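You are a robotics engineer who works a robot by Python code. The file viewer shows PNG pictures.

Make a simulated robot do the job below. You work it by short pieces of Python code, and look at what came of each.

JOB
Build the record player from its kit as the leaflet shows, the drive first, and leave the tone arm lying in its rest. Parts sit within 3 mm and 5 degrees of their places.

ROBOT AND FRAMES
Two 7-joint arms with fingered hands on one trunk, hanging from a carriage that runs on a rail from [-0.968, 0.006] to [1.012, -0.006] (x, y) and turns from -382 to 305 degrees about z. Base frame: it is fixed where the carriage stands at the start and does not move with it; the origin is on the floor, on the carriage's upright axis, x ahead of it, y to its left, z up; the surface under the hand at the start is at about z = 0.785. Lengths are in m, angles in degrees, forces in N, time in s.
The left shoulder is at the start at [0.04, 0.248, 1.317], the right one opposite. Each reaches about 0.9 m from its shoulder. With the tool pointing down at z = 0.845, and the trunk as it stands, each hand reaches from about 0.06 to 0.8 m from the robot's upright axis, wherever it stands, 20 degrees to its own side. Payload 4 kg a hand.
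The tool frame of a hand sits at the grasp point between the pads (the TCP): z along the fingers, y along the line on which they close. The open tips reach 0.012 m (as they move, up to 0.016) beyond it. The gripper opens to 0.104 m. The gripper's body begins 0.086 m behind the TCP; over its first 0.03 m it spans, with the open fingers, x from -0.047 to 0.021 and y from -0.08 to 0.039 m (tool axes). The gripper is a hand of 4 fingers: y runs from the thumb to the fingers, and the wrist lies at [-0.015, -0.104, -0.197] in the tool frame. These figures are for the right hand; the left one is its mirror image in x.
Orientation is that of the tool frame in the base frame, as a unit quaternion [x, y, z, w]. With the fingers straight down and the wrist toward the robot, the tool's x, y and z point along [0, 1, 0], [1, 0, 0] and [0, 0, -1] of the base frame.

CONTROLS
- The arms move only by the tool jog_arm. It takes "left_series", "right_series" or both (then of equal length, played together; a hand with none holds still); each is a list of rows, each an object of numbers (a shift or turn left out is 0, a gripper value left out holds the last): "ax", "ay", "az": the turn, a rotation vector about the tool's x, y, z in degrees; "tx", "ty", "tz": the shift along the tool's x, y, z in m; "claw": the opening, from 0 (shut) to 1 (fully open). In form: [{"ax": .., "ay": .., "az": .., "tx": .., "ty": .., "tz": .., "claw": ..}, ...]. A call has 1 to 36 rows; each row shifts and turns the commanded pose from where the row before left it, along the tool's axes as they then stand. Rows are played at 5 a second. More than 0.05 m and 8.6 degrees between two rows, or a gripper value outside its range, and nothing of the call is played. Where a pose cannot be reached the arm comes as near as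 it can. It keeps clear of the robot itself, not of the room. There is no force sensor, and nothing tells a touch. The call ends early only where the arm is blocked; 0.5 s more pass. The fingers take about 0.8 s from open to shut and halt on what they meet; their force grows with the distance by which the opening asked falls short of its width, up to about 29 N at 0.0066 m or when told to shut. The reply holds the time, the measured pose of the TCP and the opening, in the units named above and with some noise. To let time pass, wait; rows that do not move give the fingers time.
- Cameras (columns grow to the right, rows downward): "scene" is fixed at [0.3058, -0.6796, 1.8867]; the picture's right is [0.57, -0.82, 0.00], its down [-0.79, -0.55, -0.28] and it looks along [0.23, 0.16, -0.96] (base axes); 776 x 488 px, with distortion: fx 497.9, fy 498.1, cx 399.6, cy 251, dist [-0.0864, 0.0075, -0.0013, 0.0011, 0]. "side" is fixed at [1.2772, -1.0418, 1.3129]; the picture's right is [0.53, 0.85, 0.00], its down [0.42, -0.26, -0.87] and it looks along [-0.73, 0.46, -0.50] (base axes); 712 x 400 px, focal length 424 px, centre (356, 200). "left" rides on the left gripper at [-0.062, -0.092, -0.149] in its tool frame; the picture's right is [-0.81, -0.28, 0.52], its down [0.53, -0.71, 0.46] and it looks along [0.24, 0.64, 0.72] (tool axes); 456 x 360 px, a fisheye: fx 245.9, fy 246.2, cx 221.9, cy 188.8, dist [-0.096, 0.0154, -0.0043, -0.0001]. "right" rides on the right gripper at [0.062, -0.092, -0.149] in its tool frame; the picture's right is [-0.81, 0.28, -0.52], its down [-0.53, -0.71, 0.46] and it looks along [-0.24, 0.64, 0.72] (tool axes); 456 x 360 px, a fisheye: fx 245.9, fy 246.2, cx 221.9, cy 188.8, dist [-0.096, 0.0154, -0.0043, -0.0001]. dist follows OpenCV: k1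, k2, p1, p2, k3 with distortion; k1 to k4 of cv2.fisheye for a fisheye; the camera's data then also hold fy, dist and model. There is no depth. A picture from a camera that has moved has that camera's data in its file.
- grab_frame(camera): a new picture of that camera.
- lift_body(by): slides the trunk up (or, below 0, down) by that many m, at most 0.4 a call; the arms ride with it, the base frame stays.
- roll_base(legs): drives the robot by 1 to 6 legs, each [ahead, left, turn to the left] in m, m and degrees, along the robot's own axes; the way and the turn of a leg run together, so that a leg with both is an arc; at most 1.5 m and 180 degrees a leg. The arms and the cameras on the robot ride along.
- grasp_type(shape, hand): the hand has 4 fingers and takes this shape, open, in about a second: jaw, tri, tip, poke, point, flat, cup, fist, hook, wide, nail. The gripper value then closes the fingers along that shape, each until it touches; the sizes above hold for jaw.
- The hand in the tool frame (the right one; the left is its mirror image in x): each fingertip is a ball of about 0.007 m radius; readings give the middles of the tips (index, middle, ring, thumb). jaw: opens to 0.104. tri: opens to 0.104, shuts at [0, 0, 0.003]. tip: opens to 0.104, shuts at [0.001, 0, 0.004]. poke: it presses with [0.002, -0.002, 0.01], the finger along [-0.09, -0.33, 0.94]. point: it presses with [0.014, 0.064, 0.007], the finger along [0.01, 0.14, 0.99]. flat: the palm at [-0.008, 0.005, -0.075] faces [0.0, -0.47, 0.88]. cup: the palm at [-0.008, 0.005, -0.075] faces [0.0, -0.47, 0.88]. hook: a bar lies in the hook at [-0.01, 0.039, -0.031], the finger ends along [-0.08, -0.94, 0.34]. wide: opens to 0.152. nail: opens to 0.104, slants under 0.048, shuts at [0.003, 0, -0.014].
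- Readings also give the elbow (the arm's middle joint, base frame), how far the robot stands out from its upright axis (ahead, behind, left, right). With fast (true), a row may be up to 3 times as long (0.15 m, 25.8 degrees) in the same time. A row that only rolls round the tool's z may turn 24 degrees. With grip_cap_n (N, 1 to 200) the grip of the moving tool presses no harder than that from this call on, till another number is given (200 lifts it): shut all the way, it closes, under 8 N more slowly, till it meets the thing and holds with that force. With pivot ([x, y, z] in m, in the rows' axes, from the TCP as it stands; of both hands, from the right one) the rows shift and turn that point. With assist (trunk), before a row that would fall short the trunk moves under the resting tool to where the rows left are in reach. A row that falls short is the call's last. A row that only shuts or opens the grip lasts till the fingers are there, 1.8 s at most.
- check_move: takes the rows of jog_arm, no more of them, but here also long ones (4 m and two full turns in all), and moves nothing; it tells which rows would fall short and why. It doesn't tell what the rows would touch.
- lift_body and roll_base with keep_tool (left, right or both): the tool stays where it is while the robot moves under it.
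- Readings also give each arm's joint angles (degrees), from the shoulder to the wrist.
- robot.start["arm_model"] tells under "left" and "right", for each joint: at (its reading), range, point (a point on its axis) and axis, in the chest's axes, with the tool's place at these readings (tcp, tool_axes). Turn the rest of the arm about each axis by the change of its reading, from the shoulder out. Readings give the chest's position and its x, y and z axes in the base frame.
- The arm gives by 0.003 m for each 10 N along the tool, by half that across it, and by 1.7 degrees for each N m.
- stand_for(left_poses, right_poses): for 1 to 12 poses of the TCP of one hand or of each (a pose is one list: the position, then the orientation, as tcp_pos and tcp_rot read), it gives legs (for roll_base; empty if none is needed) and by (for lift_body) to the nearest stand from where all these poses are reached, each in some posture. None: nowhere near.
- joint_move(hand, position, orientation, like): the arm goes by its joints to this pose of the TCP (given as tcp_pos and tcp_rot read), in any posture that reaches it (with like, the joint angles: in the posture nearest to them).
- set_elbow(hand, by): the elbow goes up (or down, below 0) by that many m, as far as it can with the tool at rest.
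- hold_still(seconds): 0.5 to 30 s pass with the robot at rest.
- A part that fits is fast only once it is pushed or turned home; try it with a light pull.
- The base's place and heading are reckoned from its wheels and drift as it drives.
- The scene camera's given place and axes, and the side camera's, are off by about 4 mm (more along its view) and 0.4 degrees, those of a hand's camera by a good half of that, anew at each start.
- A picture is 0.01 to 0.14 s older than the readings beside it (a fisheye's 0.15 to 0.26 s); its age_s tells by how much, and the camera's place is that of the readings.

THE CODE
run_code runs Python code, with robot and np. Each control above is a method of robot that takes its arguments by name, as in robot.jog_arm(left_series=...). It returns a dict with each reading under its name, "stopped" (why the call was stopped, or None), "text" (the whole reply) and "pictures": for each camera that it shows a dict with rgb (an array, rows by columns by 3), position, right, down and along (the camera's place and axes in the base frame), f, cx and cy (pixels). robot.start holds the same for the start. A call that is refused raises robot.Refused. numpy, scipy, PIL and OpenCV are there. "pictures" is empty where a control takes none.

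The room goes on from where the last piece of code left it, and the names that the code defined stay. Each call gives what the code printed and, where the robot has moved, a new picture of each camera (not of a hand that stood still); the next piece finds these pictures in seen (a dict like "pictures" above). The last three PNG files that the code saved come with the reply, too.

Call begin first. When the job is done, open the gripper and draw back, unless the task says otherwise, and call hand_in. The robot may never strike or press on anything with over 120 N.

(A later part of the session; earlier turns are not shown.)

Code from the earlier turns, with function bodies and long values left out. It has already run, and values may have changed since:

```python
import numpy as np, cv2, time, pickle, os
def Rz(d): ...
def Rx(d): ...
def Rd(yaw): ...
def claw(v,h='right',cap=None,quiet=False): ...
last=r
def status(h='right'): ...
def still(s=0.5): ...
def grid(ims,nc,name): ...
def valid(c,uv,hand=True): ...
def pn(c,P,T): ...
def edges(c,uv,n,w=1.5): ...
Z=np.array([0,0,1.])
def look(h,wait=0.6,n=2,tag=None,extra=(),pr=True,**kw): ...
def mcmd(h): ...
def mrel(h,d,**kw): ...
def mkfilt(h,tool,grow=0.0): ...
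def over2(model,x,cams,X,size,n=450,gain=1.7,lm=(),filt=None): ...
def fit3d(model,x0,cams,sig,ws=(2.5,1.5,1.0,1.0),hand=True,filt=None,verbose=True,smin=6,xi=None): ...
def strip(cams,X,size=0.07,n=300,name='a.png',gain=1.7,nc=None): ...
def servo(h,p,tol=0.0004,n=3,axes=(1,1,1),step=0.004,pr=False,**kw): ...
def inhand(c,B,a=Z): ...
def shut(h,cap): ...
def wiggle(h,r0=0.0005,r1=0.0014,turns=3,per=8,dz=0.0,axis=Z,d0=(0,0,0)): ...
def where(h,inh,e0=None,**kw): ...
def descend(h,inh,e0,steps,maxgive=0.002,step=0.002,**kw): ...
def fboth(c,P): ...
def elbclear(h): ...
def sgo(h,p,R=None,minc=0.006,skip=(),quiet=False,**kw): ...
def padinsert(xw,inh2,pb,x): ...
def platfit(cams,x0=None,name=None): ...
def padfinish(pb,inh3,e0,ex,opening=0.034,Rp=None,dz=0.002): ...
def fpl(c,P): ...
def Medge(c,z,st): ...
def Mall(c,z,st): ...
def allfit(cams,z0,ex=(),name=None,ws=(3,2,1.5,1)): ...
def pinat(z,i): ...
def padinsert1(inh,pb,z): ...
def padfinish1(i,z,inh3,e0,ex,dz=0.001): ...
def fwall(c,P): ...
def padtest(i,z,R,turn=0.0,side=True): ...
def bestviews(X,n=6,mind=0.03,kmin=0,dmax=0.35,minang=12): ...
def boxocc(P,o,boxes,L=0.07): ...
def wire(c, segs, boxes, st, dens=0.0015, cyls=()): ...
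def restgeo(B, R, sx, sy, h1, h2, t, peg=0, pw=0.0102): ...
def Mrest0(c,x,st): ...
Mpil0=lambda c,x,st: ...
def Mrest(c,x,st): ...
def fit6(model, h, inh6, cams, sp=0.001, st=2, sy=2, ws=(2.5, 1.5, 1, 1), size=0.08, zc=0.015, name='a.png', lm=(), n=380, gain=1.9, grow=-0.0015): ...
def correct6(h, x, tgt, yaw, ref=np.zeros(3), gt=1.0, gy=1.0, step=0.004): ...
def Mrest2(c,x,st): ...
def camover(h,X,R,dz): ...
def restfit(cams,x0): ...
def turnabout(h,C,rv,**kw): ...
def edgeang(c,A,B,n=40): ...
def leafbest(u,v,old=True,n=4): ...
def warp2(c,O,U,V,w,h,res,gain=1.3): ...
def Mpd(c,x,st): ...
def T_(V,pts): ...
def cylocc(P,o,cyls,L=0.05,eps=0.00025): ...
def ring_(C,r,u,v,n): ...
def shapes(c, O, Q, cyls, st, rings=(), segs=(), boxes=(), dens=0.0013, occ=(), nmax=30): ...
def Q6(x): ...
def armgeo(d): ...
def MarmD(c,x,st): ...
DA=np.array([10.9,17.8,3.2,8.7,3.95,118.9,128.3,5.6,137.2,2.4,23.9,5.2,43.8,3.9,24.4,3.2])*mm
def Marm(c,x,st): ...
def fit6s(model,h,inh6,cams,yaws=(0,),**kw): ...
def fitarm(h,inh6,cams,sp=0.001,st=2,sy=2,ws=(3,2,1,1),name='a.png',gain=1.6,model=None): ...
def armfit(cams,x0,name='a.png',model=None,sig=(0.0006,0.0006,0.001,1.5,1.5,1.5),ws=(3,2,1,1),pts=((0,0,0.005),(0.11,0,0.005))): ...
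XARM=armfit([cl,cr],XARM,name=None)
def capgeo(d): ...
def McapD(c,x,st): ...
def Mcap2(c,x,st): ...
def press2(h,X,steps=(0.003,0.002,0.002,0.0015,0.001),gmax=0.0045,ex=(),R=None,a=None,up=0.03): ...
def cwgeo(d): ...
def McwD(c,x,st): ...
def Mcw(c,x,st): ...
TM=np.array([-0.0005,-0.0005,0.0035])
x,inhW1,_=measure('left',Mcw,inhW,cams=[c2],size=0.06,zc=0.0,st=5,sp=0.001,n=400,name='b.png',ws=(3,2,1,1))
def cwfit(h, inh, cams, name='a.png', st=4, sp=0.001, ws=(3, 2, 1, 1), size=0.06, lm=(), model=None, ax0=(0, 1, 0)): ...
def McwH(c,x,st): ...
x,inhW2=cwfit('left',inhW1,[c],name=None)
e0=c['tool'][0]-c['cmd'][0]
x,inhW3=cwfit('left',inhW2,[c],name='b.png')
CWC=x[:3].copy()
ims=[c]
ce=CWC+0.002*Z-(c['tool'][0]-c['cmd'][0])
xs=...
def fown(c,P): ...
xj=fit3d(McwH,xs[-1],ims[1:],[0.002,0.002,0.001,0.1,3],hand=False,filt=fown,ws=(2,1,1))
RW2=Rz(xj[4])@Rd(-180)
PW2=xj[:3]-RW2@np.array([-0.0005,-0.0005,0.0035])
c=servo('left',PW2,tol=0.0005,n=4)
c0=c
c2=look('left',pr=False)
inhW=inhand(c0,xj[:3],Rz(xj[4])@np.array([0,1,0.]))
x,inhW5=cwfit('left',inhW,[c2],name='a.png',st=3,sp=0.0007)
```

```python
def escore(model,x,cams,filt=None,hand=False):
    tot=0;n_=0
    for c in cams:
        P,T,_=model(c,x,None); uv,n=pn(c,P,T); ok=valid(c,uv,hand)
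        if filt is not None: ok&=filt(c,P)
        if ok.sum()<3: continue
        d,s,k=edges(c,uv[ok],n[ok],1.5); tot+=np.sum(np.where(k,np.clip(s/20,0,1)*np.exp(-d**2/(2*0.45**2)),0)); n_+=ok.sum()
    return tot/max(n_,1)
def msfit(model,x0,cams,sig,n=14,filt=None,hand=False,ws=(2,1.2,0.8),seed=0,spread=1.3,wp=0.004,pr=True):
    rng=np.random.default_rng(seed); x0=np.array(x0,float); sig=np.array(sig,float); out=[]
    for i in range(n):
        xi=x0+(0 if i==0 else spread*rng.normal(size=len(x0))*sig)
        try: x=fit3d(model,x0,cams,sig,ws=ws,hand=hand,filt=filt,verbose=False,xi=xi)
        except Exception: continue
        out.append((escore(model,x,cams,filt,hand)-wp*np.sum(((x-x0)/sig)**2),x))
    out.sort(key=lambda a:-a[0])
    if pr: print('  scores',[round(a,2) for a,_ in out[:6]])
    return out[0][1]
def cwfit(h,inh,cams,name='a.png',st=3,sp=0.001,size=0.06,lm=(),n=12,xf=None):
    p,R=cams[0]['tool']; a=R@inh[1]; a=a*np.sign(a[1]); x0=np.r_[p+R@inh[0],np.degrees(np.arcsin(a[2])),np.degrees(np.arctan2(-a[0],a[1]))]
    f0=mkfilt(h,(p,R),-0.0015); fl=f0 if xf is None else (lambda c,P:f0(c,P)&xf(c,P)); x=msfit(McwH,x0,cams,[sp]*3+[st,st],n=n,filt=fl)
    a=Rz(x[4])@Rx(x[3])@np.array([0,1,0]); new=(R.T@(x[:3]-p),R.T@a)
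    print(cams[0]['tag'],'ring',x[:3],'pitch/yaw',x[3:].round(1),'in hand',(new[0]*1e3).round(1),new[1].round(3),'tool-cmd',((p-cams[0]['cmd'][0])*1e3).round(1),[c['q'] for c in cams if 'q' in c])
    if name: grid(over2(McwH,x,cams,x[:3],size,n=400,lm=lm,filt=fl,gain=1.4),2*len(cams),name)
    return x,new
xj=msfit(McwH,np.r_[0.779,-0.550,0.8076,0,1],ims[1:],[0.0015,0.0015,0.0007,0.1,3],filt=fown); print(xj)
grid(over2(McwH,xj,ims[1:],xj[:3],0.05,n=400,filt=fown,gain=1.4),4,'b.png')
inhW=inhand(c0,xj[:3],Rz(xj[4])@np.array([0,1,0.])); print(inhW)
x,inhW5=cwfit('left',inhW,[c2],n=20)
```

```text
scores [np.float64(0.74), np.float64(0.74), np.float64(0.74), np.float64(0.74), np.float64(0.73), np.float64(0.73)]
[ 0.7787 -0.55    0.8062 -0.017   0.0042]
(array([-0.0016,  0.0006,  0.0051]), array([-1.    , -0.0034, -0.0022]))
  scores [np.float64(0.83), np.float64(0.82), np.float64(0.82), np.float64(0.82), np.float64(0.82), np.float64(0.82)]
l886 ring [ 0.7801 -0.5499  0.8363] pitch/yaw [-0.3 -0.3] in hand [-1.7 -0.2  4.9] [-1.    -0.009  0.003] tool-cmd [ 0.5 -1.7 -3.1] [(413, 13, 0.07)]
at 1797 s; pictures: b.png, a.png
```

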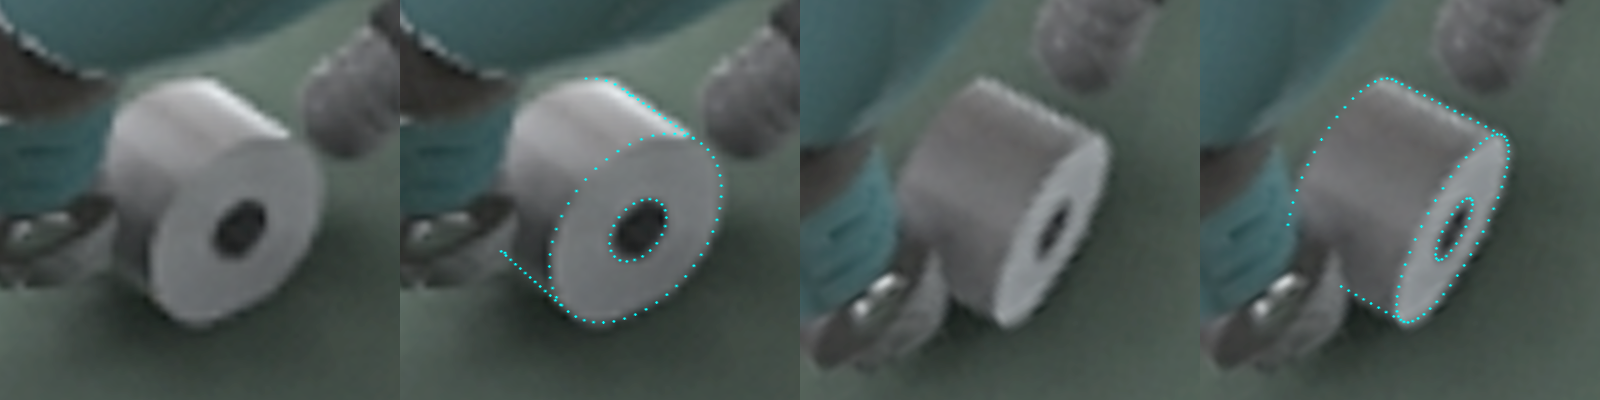

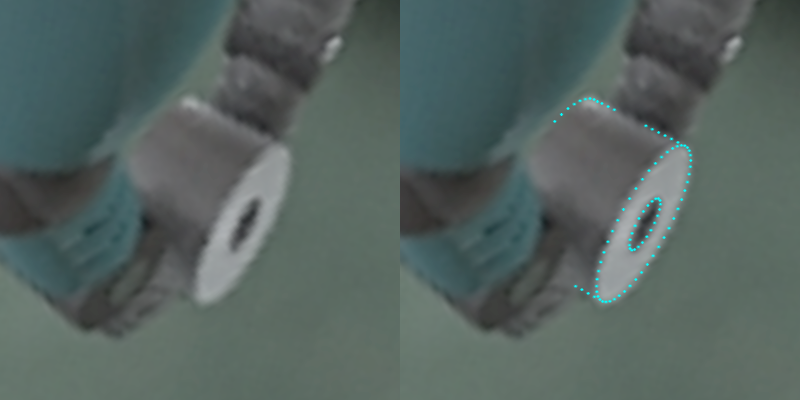

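```python
QA=Q6(XARM); STUB=XARM[:3]+QA@[-DA[12],0,DA[3]]; print(STUB)
Y=np.array([0,1.0,0]); RF=Rd(-180); inhW=inhW5
PF=STUB+(0.008+0.008)*Y-RF@inhW[0]
sgo('left',[0.78,-0.50,0.92],RF); sgo('left',PF+[0.05,0,0.03],RF); sgo('left',PF+[0.0,0,0.002],RF,step=0.012,minc=0.002)
print(elbclear('left'),last['left_elbow'])
exW=[(STUB+0.016*Y,0.016)]
cl=look('left',pr=False,extra=exW); cr=look('right',wait=0,pr=False,extra=exW)
x,inhW6=cwfit('left',inhW,[cl,cr],lm=('tonearm',),size=0.07)
```

```text
[ 0.642  -0.4528  0.8811]
L t 1797.9 pos [ 0.7812 -0.5007  0.9164] err [ 1.2 -0.2 -3.6] rot [-0.3 -0.2  0.2] w 0.0194 q [98, 26, -138, 90, -24, 23, 98] chz 1.339 elbz 1.3556 clr 0.292 
L t 1799.1 pos [ 0.692  -0.443   0.9132] err [ 0.2 -4.1 -2.8] rot [-0.2 -0.2  0.2] w 0.0194 q [101, 14, -142, 97, -21, 10, 107] chz 1.339 elbz 1.3748 clr 0.219 
L t 1800.5 pos [ 0.6402 -0.4409  0.8843] err [-1.6 -2.  -3.7] rot [-0.2 -0.2  0.3] w 0.0194 q [95, 5, -141, 88, -19, 9, 109] chz 1.3391 elbz 1.3461 clr 0.202 
0.26729450537368854 [0.9642, -0.3743, 1.3461]
  scores [np.float64(0.72), np.float64(0.71), np.float64(0.71), np.float64(0.71), np.float64(0.71), np.float64(0.71)]
l887 ring [ 0.6414 -0.4392  0.8797] pitch/yaw [-0.1  0.9] in hand [-1.5 -0.4  5. ] [-1.     0.01  -0.002] tool-cmd [-0.8 -2.3 -3.3] [(241, 31, 0.12), (648, 0, 0.07)]
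at 1801 s; pictures: scene, left, side, a.png
```

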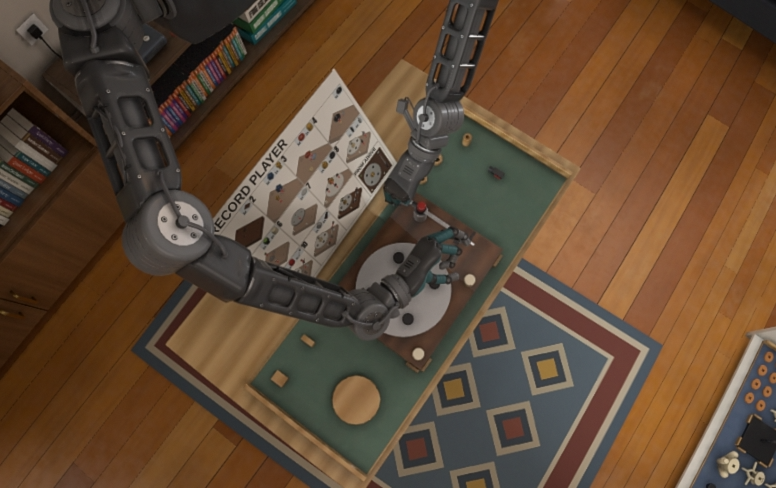

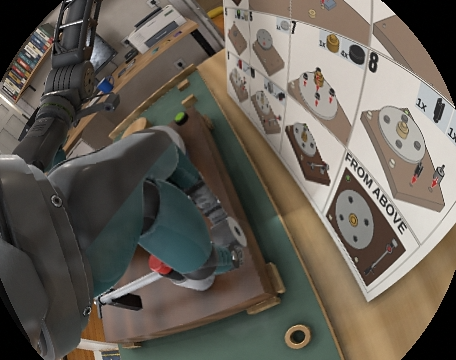

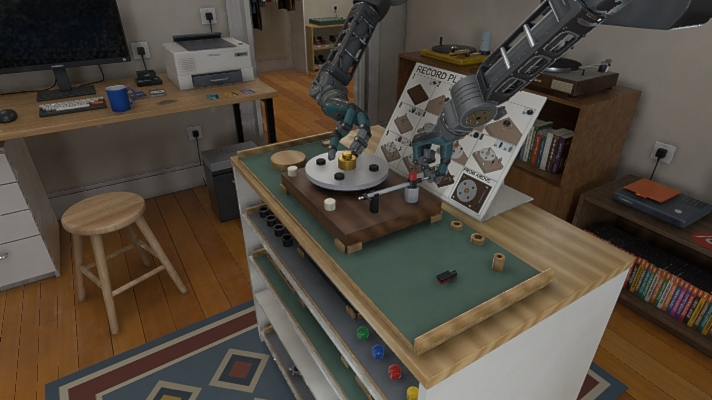

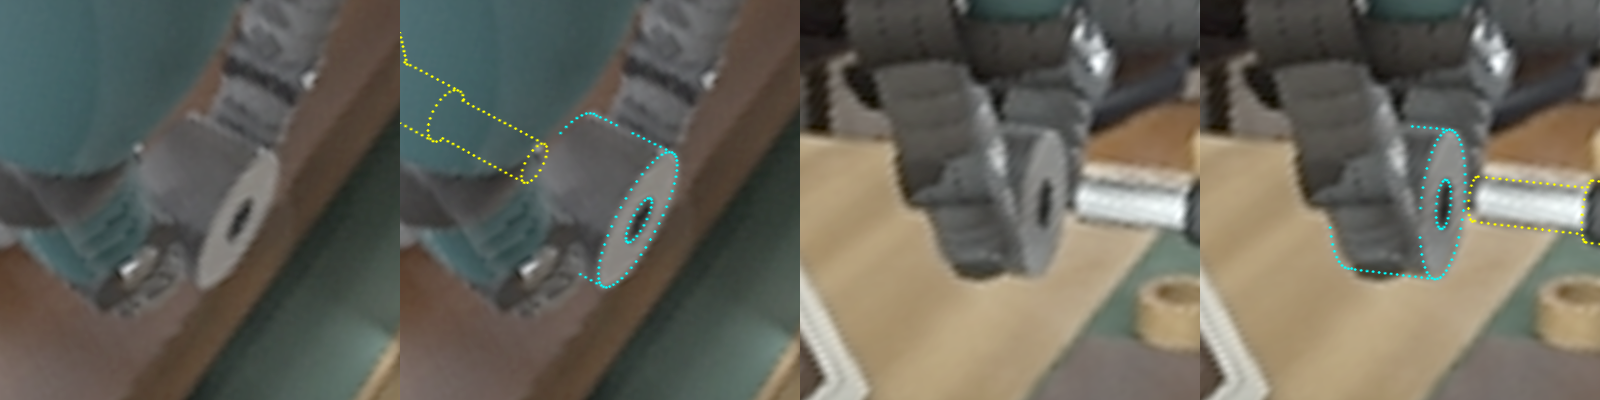

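```python
def alignH(h,pt,tgt,a,tol=0.0003,n=6,extra=()):
    for i in range(n):
        c=look(h,pr=False,extra=extra); p,R=c['tool']; e=np.asarray(tgt)-(p+R@pt); el=e-(e@a)*a
        if np.linalg.norm(el)<tol and abs(e@a)<0.0009: break
        if np.abs(e).max()>0.012: raise RuntimeError('far')
        if i<n-1: mrel(h,e*(1 if np.abs(el).max()>0.001 else 0.6),step=0.003,quiet=True,check=False)
    print(c['tag'],'align err',(-e*1e3).round(2),c['q']); return c,-e
inhW=inhW6; mouth=inhW[0]-0.008*inhW[1]
c,err=alignH('left',mouth,STUB+0.0017*Y,Y,extra=exW); e0=c['tool'][0]-c['cmd'][0]
cr=look('right',wait=0,pr=False,extra=exW); x,inhW7=cwfit('left',inhW,[c,cr],lm=('tonearm',),size=0.06,n=6,sp=0.0006,st=2)
```

```text
l892 align err [-0.04  0.78 -0.18] (246, 32, 0.11)
  scores [np.float64(0.69), np.float64(0.69), np.float64(0.69), np.float64(0.69), np.float64(0.68), np.float64(0.68)]
l892 ring [ 0.6419 -0.4422  0.8811] pitch/yaw [-0.   0.9] in hand [-1.6 -0.5  4.8] [-1.     0.01  -0.003] tool-cmd [-0.  -0.8 -3.5] [(246, 32, 0.11), (636, 0, 0.07)]
at 1805 s; pictures: scene, left, side, a.png
```

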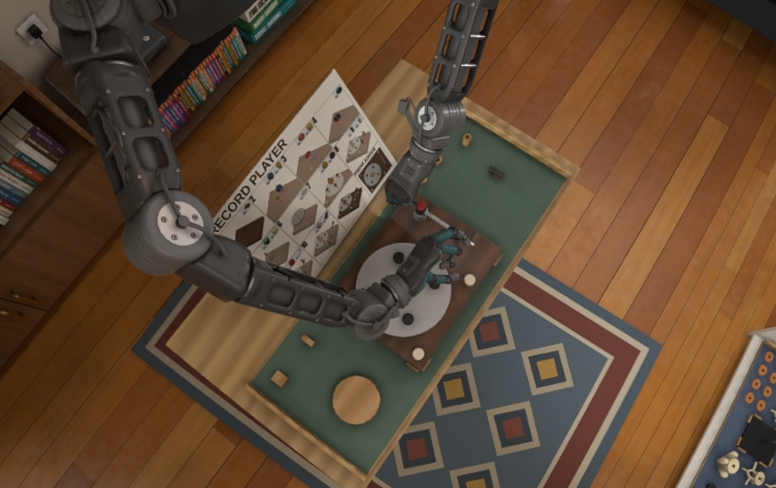

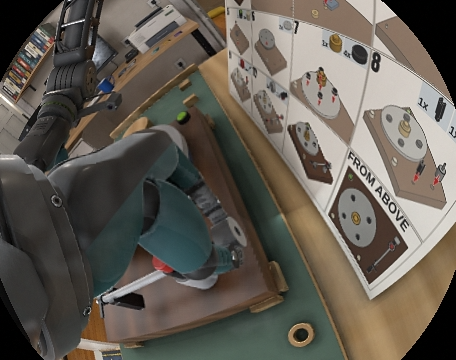

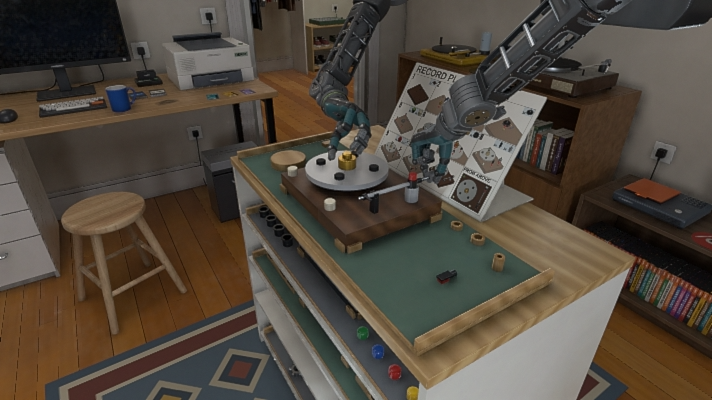

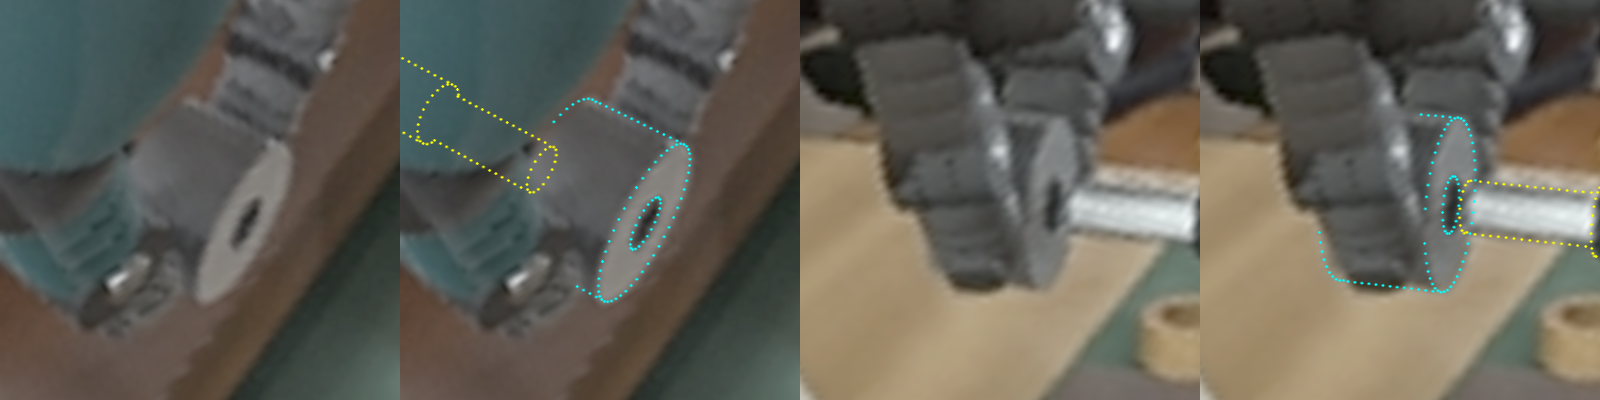

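```python
wiggle('left',r0=0.0002,r1=0.0008,dz=0.0052,axis=Y)
c=where('left',inhW7,e0,extra=exW); cr=look('right',wait=0,pr=False,extra=exW); print(last['left_fingertips'])
x,inhW8=cwfit('left',inhW7,[c,cr],lm=('tonearm',),size=0.06,n=10,sp=0.001,st=3)
```

```text
l894 part(if not slipped) [ 0.642  -0.448   0.8818] give [ 0.1 -0.6  0.6]
[[0.0002, 0.0171, 0.0048], [0.0079, -0.0022, -0.0583], [0.0253, -0.004, -0.0662], [-0.0015, -0.0165, 0.0027]]
  scores [np.float64(0.67), np.float64(0.66), np.float64(0.66), np.float64(0.66), np.float64(0.66), np.float64(0.65)]
l894 ring [ 0.6405 -0.4479  0.881 ] pitch/yaw [-0.2  2.6] in hand [-1.7  1.1  5.5] [-0.999  0.041 -0.002] tool-cmd [ 0.1 -1.4 -2.9] [(251, 33, 0.15), (644, 0, 0.08)]
at 1811 s; pictures: scene, left, side, a.png
```

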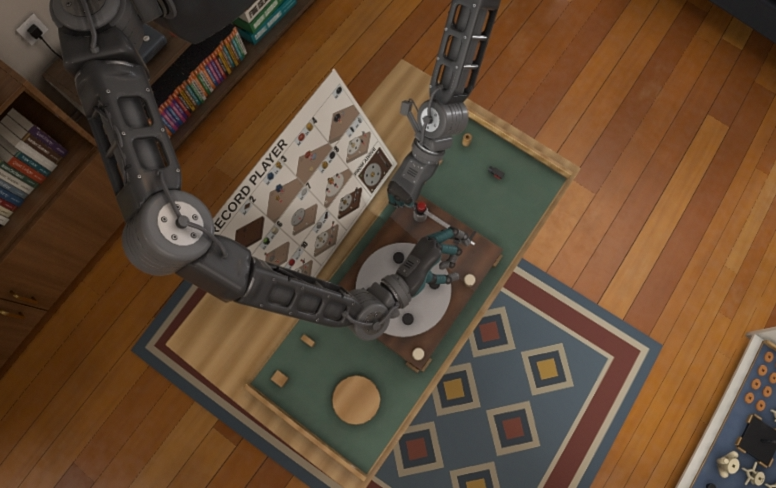

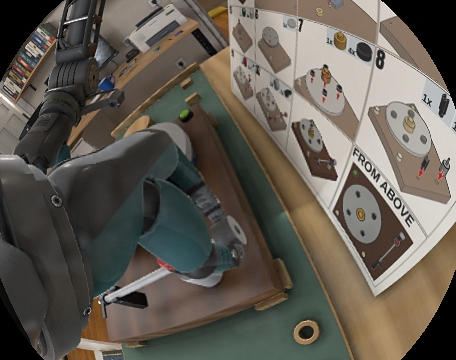

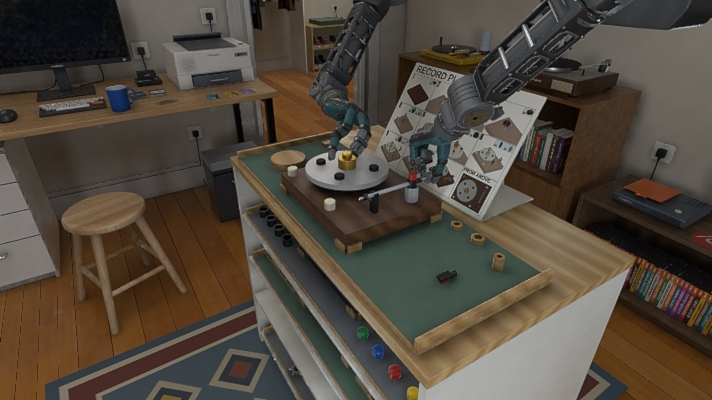

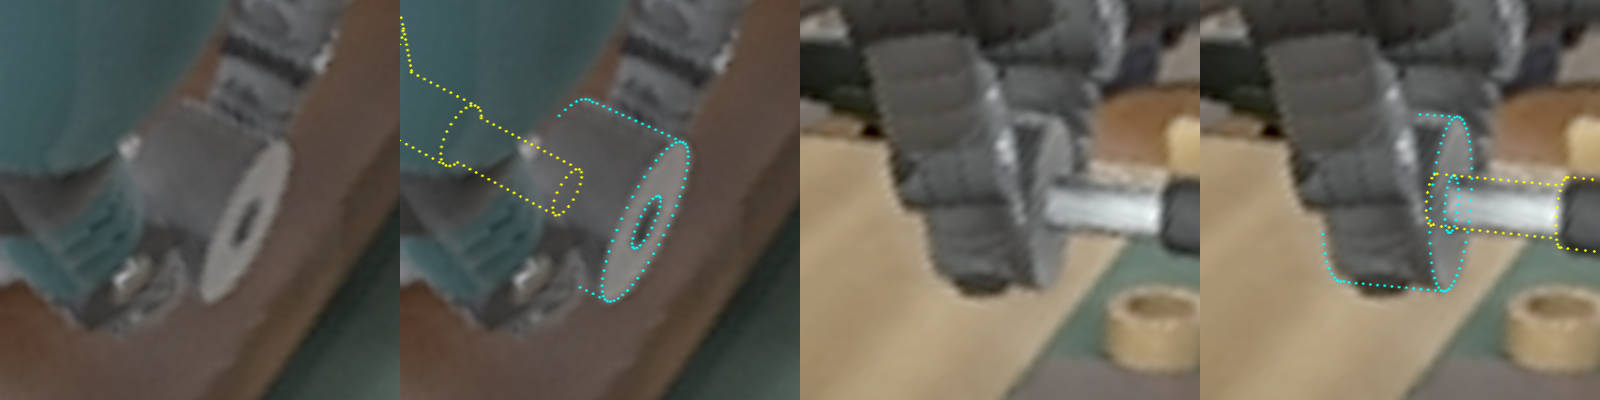

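```python
inhW=inhW7
for d in (0.004,0.004,0.004,0.003):
    mrel('left',[0,-d,0],step=0.0015,quiet=True,check=False); exW=[(STUB+0.0*Y,0.02)]
    c=where('left',inhW,e0,extra=exW); cr=look('right',wait=0,pr=False,extra=exW); g=c['tool'][0]-c['cmd'][0]-e0
    x,inhW9=cwfit('left',inhW,[c,cr],lm=('tonearm',),size=0.07,n=6,sp=0.001,st=3)
    if g[1]>0.0015 or abs(inhW9[0][0]-inhW[0][0])>0.0015: break
```

```text
l896 part(if not slipped) [ 0.6417 -0.4516  0.8803] give [-0.2 -0.2 -0.9]
  scores [np.float64(0.65), np.float64(0.65), np.float64(0.65), np.float64(0.55), np.float64(0.35), np.float64(0.31)]
l896 ring [ 0.6411 -0.4521  0.8806] pitch/yaw [-1.  -1.3] in hand [-1.   0.1  4.4] [-0.999 -0.029  0.015] tool-cmd [-0.2 -1.  -4.4] [(226, 33, 0.1), (612, 0, 0.07)]
l898 part(if not slipped) [ 0.6426 -0.4559  0.8816] give [ 0.7 -0.5  0.5]
  scores [np.float64(0.65), np.float64(0.65), np.float64(0.65), np.float64(0.64), np.float64(0.59), np.float64(0.59)]
l898 ring [ 0.6417 -0.4555  0.8814] pitch/yaw [0.4 0.1] in hand [-2.   0.4  5. ] [-1.    -0.004 -0.011] tool-cmd [ 0.6 -1.3 -3. ] [(201, 34, 0.1), (623, 0, 0.08)]
l900 part(if not slipped) [ 0.6417 -0.4601  0.8813] give [-0.3 -0.7  0.1]
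  scores [np.float64(0.64), np.float64(0.64), np.float64(0.63), np.float64(0.63), np.float64(0.62), np.float64(0.62)]
l900 ring [ 0.6411 -0.4595  0.8814] pitch/yaw [-0.2  0.1] in hand [-2.2  0.1  4.6] [-1.    -0.003 -0.001] tool-cmd [-0.3 -1.5 -3.4] [(207, 34, 0.12), (623, 0, 0.08)]
l902 part(if not slipped) [ 0.6418 -0.463   0.882 ] give [-0.1 -0.6  0.9]
  scores [np.float64(0.6), np.float64(0.6), np.float64(0.6), np.float64(0.58), np.float64(0.58), np.float64(0.54)]
l902 ring [ 0.641  -0.4626  0.882 ] pitch/yaw [0.3 0.5] in hand [-2.   0.3  4.8] [-1.     0.004 -0.009] tool-cmd [-0.2 -1.4 -2.6] [(187, 34, 0.1), (605, 0, 0.07)]
at 1817 s; pictures: scene, left, side, a.png
```

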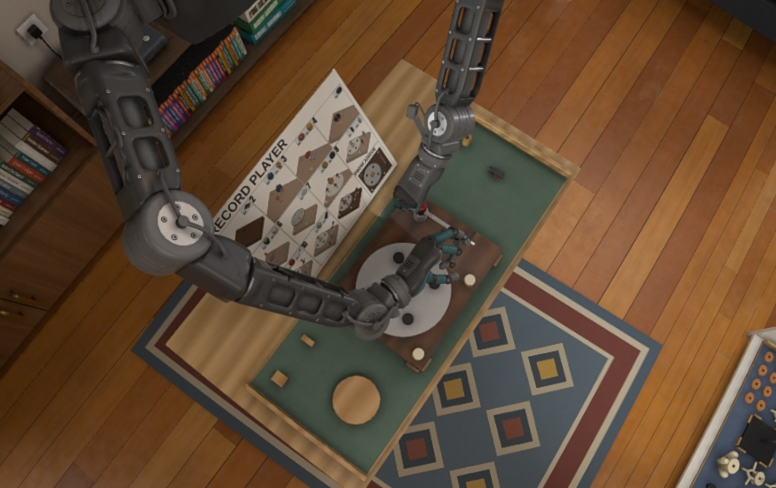

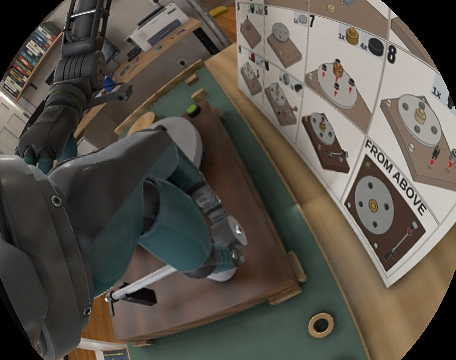

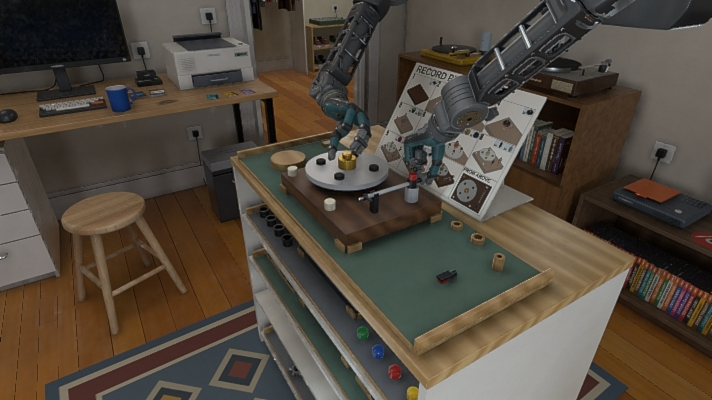

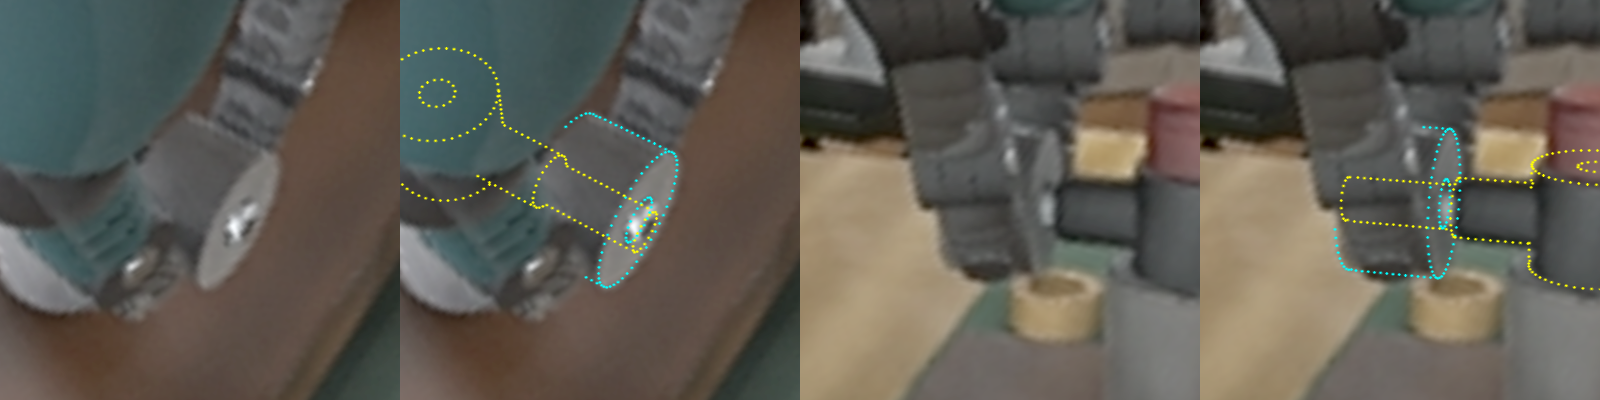

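```python
mrel('left',[0,-0.001,-0.0005],step=0.001,quiet=True,check=False)
for i in range(6):
    mrel('left',[0,-0.001,0],step=0.001,quiet=True,check=False)
    c=look('left',pr=False,extra=exW); cr=look('right',wait=0,pr=False,extra=exW); g=c['tool'][0]-c['cmd'][0]-e0
    x,i9=cwfit('left',inhW9,[c,cr],lm=('tonearm',),size=0.07,n=6,sp=0.001,st=3); print('   give',(g*1e3).round(1),last['left_fingertips'][0],last['left_fingertips'][3])
    if g[1]>0.0012 or abs(i9[0][0]-inhW[0][0])>0.0028: break
    inhW9=i9
```

```text
scores [np.float64(0.56), np.float64(0.56), np.float64(0.55), np.float64(0.52), np.float64(0.49), np.float64(0.33)]
l904 ring [ 0.6406 -0.4648  0.8807] pitch/yaw [-0.2  0.3] in hand [-2.2  0.3  4.9] [-1.     0.     0.001] tool-cmd [-0.5 -1.8 -3.4] [(177, 34, 0.1), (604, 0, 0.07)]
   give [-0.4 -1.   0.2] [-0.0012, 0.0157, 0.0038] [-0.0015, -0.0168, 0.0026]
  scores [np.float64(0.59), np.float64(0.58), np.float64(0.57), np.float64(0.57), np.float64(0.56), np.float64(0.4)]
l906 ring [ 0.6414 -0.4649  0.8813] pitch/yaw [0.1 0.6] in hand [-2.4  0.   4.5] [-1.     0.006 -0.003] tool-cmd [-0.  -1.1 -3.1] [(202, 34, 0.1), (603, 0, 0.08)]
   give [ 0.  -0.3  0.4] [-0.0012, 0.0157, 0.0038] [-0.0015, -0.0168, 0.0026]
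  scores [np.float64(0.57), np.float64(0.57), np.float64(0.57), np.float64(0.56), np.float64(0.54), np.float64(0.54)]
l908 ring [ 0.6409 -0.4647  0.8801] pitch/yaw [0.  0.1] in hand [-2.6  0.5  5.3] [-1.    -0.002 -0.001] tool-cmd [-0.1 -0.1 -3.5] [(195, 33, 0.1), (600, 0, 0.09)]
   give [-0.   0.7  0. ] [-0.0012, 0.0157, 0.0038] [-0.0015, -0.0168, 0.0026]
  scores [np.float64(0.57), np.float64(0.57), np.float64(0.56), np.float64(0.54), np.float64(0.53), np.float64(0.35)]
l910 ring [ 0.6407 -0.4647  0.88  ] pitch/yaw [-0.  -0.2] in hand [-2.6  0.6  5.4] [-1.    -0.007 -0.001] tool-cmd [-0.1  0.9 -3.5] [(198, 34, 0.1), (594, 0, 0.08)]
   give [-0.1  1.7  0. ] [-0.0012, 0.0157, 0.0038] [-0.0015, -0.0168, 0.0026]
at 1821 s; pictures: scene, side, a.png
```

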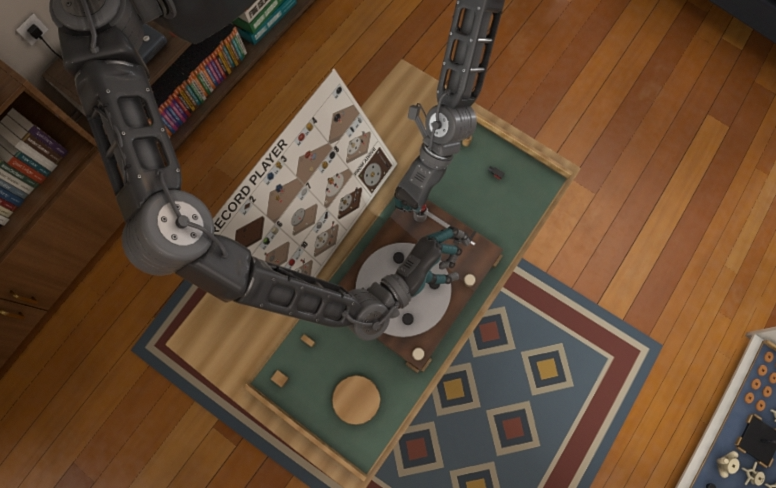

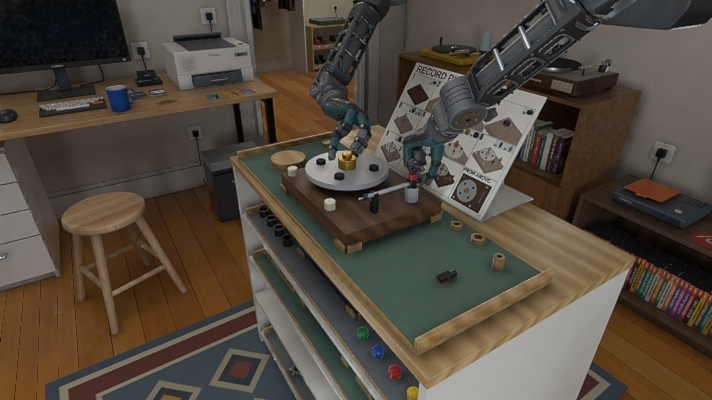

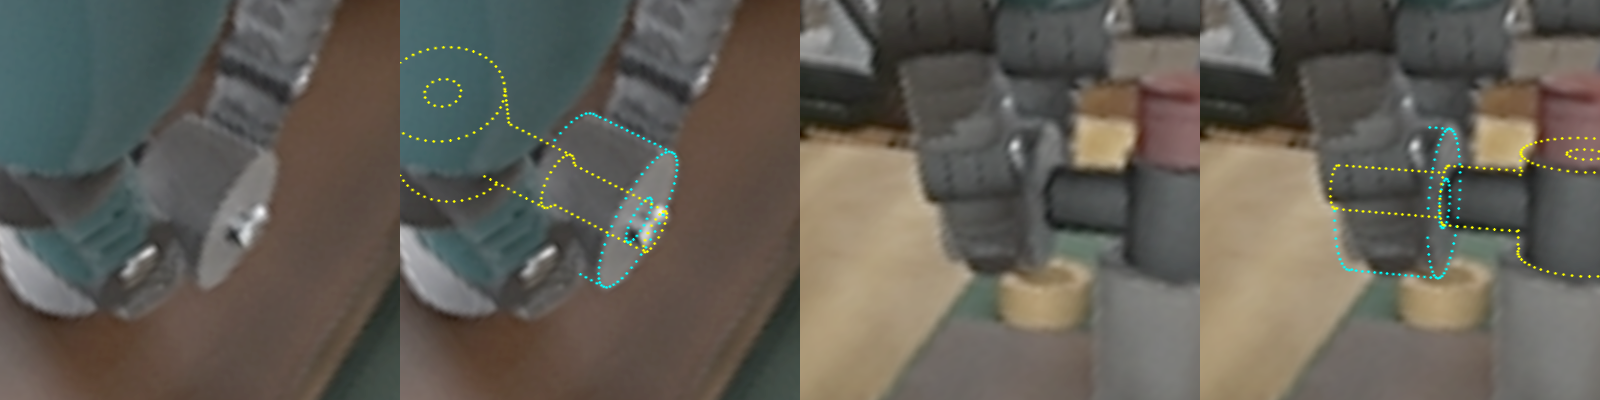

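```python
os=[cr]
for d in (0.0025,0.001,0.001):
    mrel('left',[0,d,0],step=0.001,quiet=True,check=False)
    c=look('left',pr=False,extra=exW); cr=look('right',wait=0,pr=False,extra=exW); g=c['tool'][0]-c['cmd'][0]-e0; os.append(cr)
    x,i9=cwfit('left',i9,[c,cr],name=None,n=5,sp=0.001,st=3); print('   give',(g*1e3).round(1))
strip(os,STUB-0.012*Y,0.07,400,'a.png',1.5)
```

```text
scores [np.float64(0.57), np.float64(0.56), np.float64(0.56), np.float64(0.48), np.float64(0.46)]
l912 ring [ 0.6408 -0.4647  0.8801] pitch/yaw [0.1 0.4] in hand [-2.4  0.7  5.3] [-1.     0.003 -0.003] tool-cmd [ 0.  -1.4 -3.5] [(198, 34, 0.11), (600, 0, 0.08)]
   give [ 0.1 -0.6  0. ]
  scores [np.float64(0.56), np.float64(0.54), np.float64(0.54), np.float64(0.53), np.float64(0.44)]
l914 ring [ 0.6406 -0.4646  0.8801] pitch/yaw [0.3 0.1] in hand [-2.2  0.6  5.3] [-1.    -0.002 -0.008] tool-cmd [-0.2 -2.1 -3.4] [(199, 34, 0.1), (595, 0, 0.08)]
   give [-0.2 -1.2  0.1]
  scores [np.float64(0.59), np.float64(0.58), np.float64(0.57), np.float64(0.54), np.float64(0.48)]
l916 ring [ 0.6415 -0.4641  0.8811] pitch/yaw [0.2 0.4] in hand [-1.9  0.6  5.3] [-1.     0.003 -0.007] tool-cmd [ 0.6 -2.3 -2.6] [(171, 33, 0.11), (597, 0, 0.08)]
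   give [ 0.7 -1.5  1. ]
at 1825 s; pictures: scene, side, a.png
```

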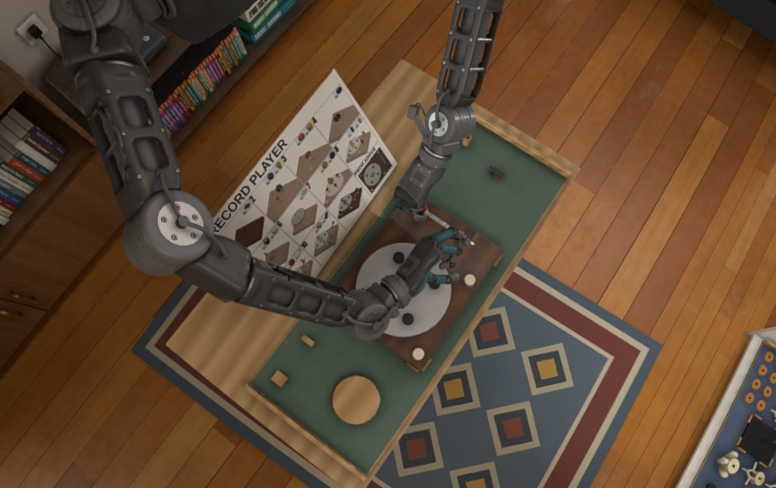

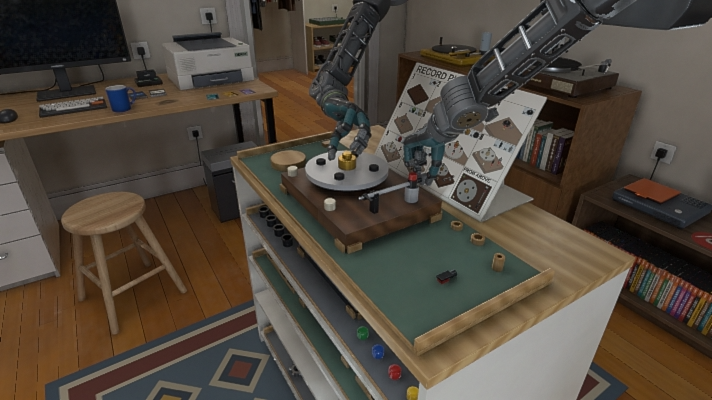

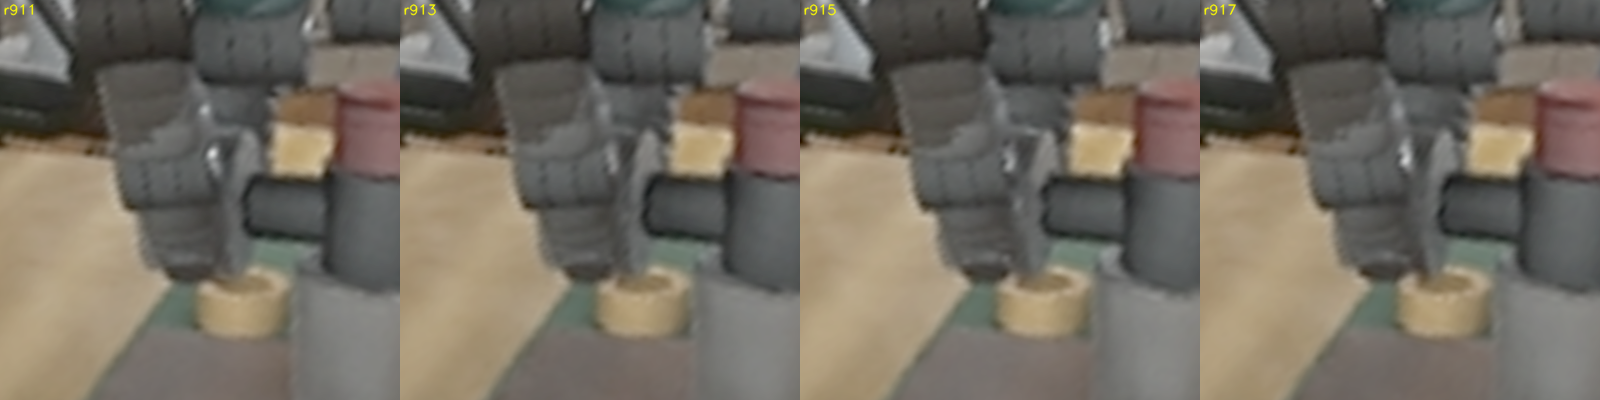

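```python
os=[cr]
for d in (0.001,0.001):
    mrel('left',[0,d,-0.0003],step=0.001,quiet=True,check=False)
    c=look('left',pr=False,extra=exW); cr=look('right',wait=0,pr=False,extra=exW); g=c['tool'][0]-c['cmd'][0]-e0; os.append(cr)
    x,i9=cwfit('left',i9,[c,cr],name=None,n=5,sp=0.001,st=3); print('   give',(g*1e3).round(1))
strip(os+[c],STUB-0.012*Y,0.06,400,'a.png',1.5)
```

```text
scores [np.float64(0.6), np.float64(0.6), np.float64(0.55), np.float64(0.53), np.float64(0.46)]
l918 ring [ 0.6419 -0.4638  0.8813] pitch/yaw [0.1 0.5] in hand [-1.6  0.2  4.6] [-1.     0.003 -0.005] tool-cmd [ 0.6 -2.7 -2.7] [(196, 34, 0.09), (614, 0, 0.09)]
   give [ 0.7 -1.9  0.8]
  scores [np.float64(0.58), np.float64(0.58), np.float64(0.57), np.float64(0.51), np.float64(0.48)]
l920 ring [ 0.6419 -0.4637  0.8811] pitch/yaw [-0.4  0.2] in hand [-1.3  0.2  4.6] [-1.    -0.003  0.001] tool-cmd [ 0.6 -3.4 -2.6] [(176, 33, 0.1), (635, 0, 0.09)]
   give [ 0.7 -2.5  0.9]
at 1827 s; pictures: scene, side, a.png
```

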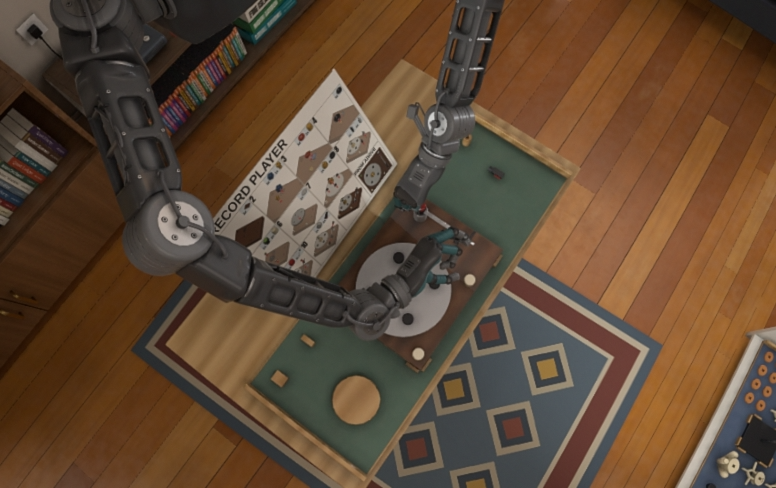

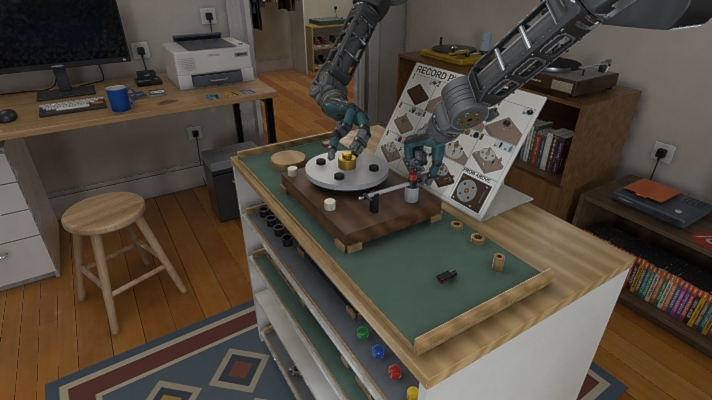

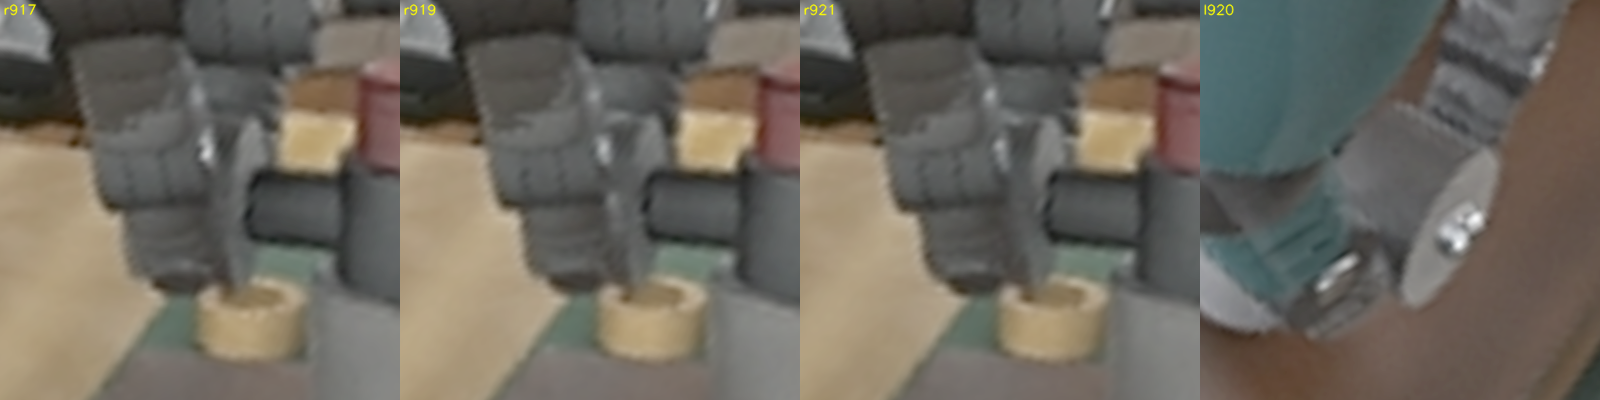

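```python
mrel('left',[0,-0.0026,0],step=0.001,quiet=True,check=False)
claw(0.026/0.104,'left',cap=4,quiet=True); claw(0.040/0.104,'left',cap=8,quiet=True); mrel('left',[0,0,0.05],step=0.008,quiet=True)
cl=look('left',pr=False,extra=exW); cr=look('right',wait=0,pr=False,extra=exW)
def Marm2(c,x,st):
    g=armgeo(DA); zt=DA[3]; s=DA[10]
    g['cyls']=g['cyls']+[((-s-0.016,0,zt),(-s,0,zt),0.013)]; g['occ']=[((0,0,DA[1]),(0,0,DA[1]+0.0125),0.009)]; g['rings']=[]
    return shapes(c,x[:3],Q6(x),st=st,**g)
XARM=armfit([cl,cr],XARM,model=Marm2,pts=((-0.015,0,0.005),(0.11,0,0.005)))
XCW=msfit(McwH,np.r_[0.6418,-0.4645,0.881,0,0],[cl,cr],[0.0007]*3+[2,2],filt=fboth,n=8); print(XCW)
```

```text
fit n [129, 299] med 0.27
arm [ 0.6415 -0.4959  0.8726] [ -0.09   0.14 -89.97] tube at rest [ 0.6416 -0.5959  0.8814]
  scores [np.float64(0.66), np.float64(0.65), np.float64(0.65), np.float64(0.65), np.float64(0.64), np.float64(0.64)]
[ 0.6414 -0.464   0.8813  0.5455  0.8712]
at 1832 s; pictures: scene, left, side, a.png
```

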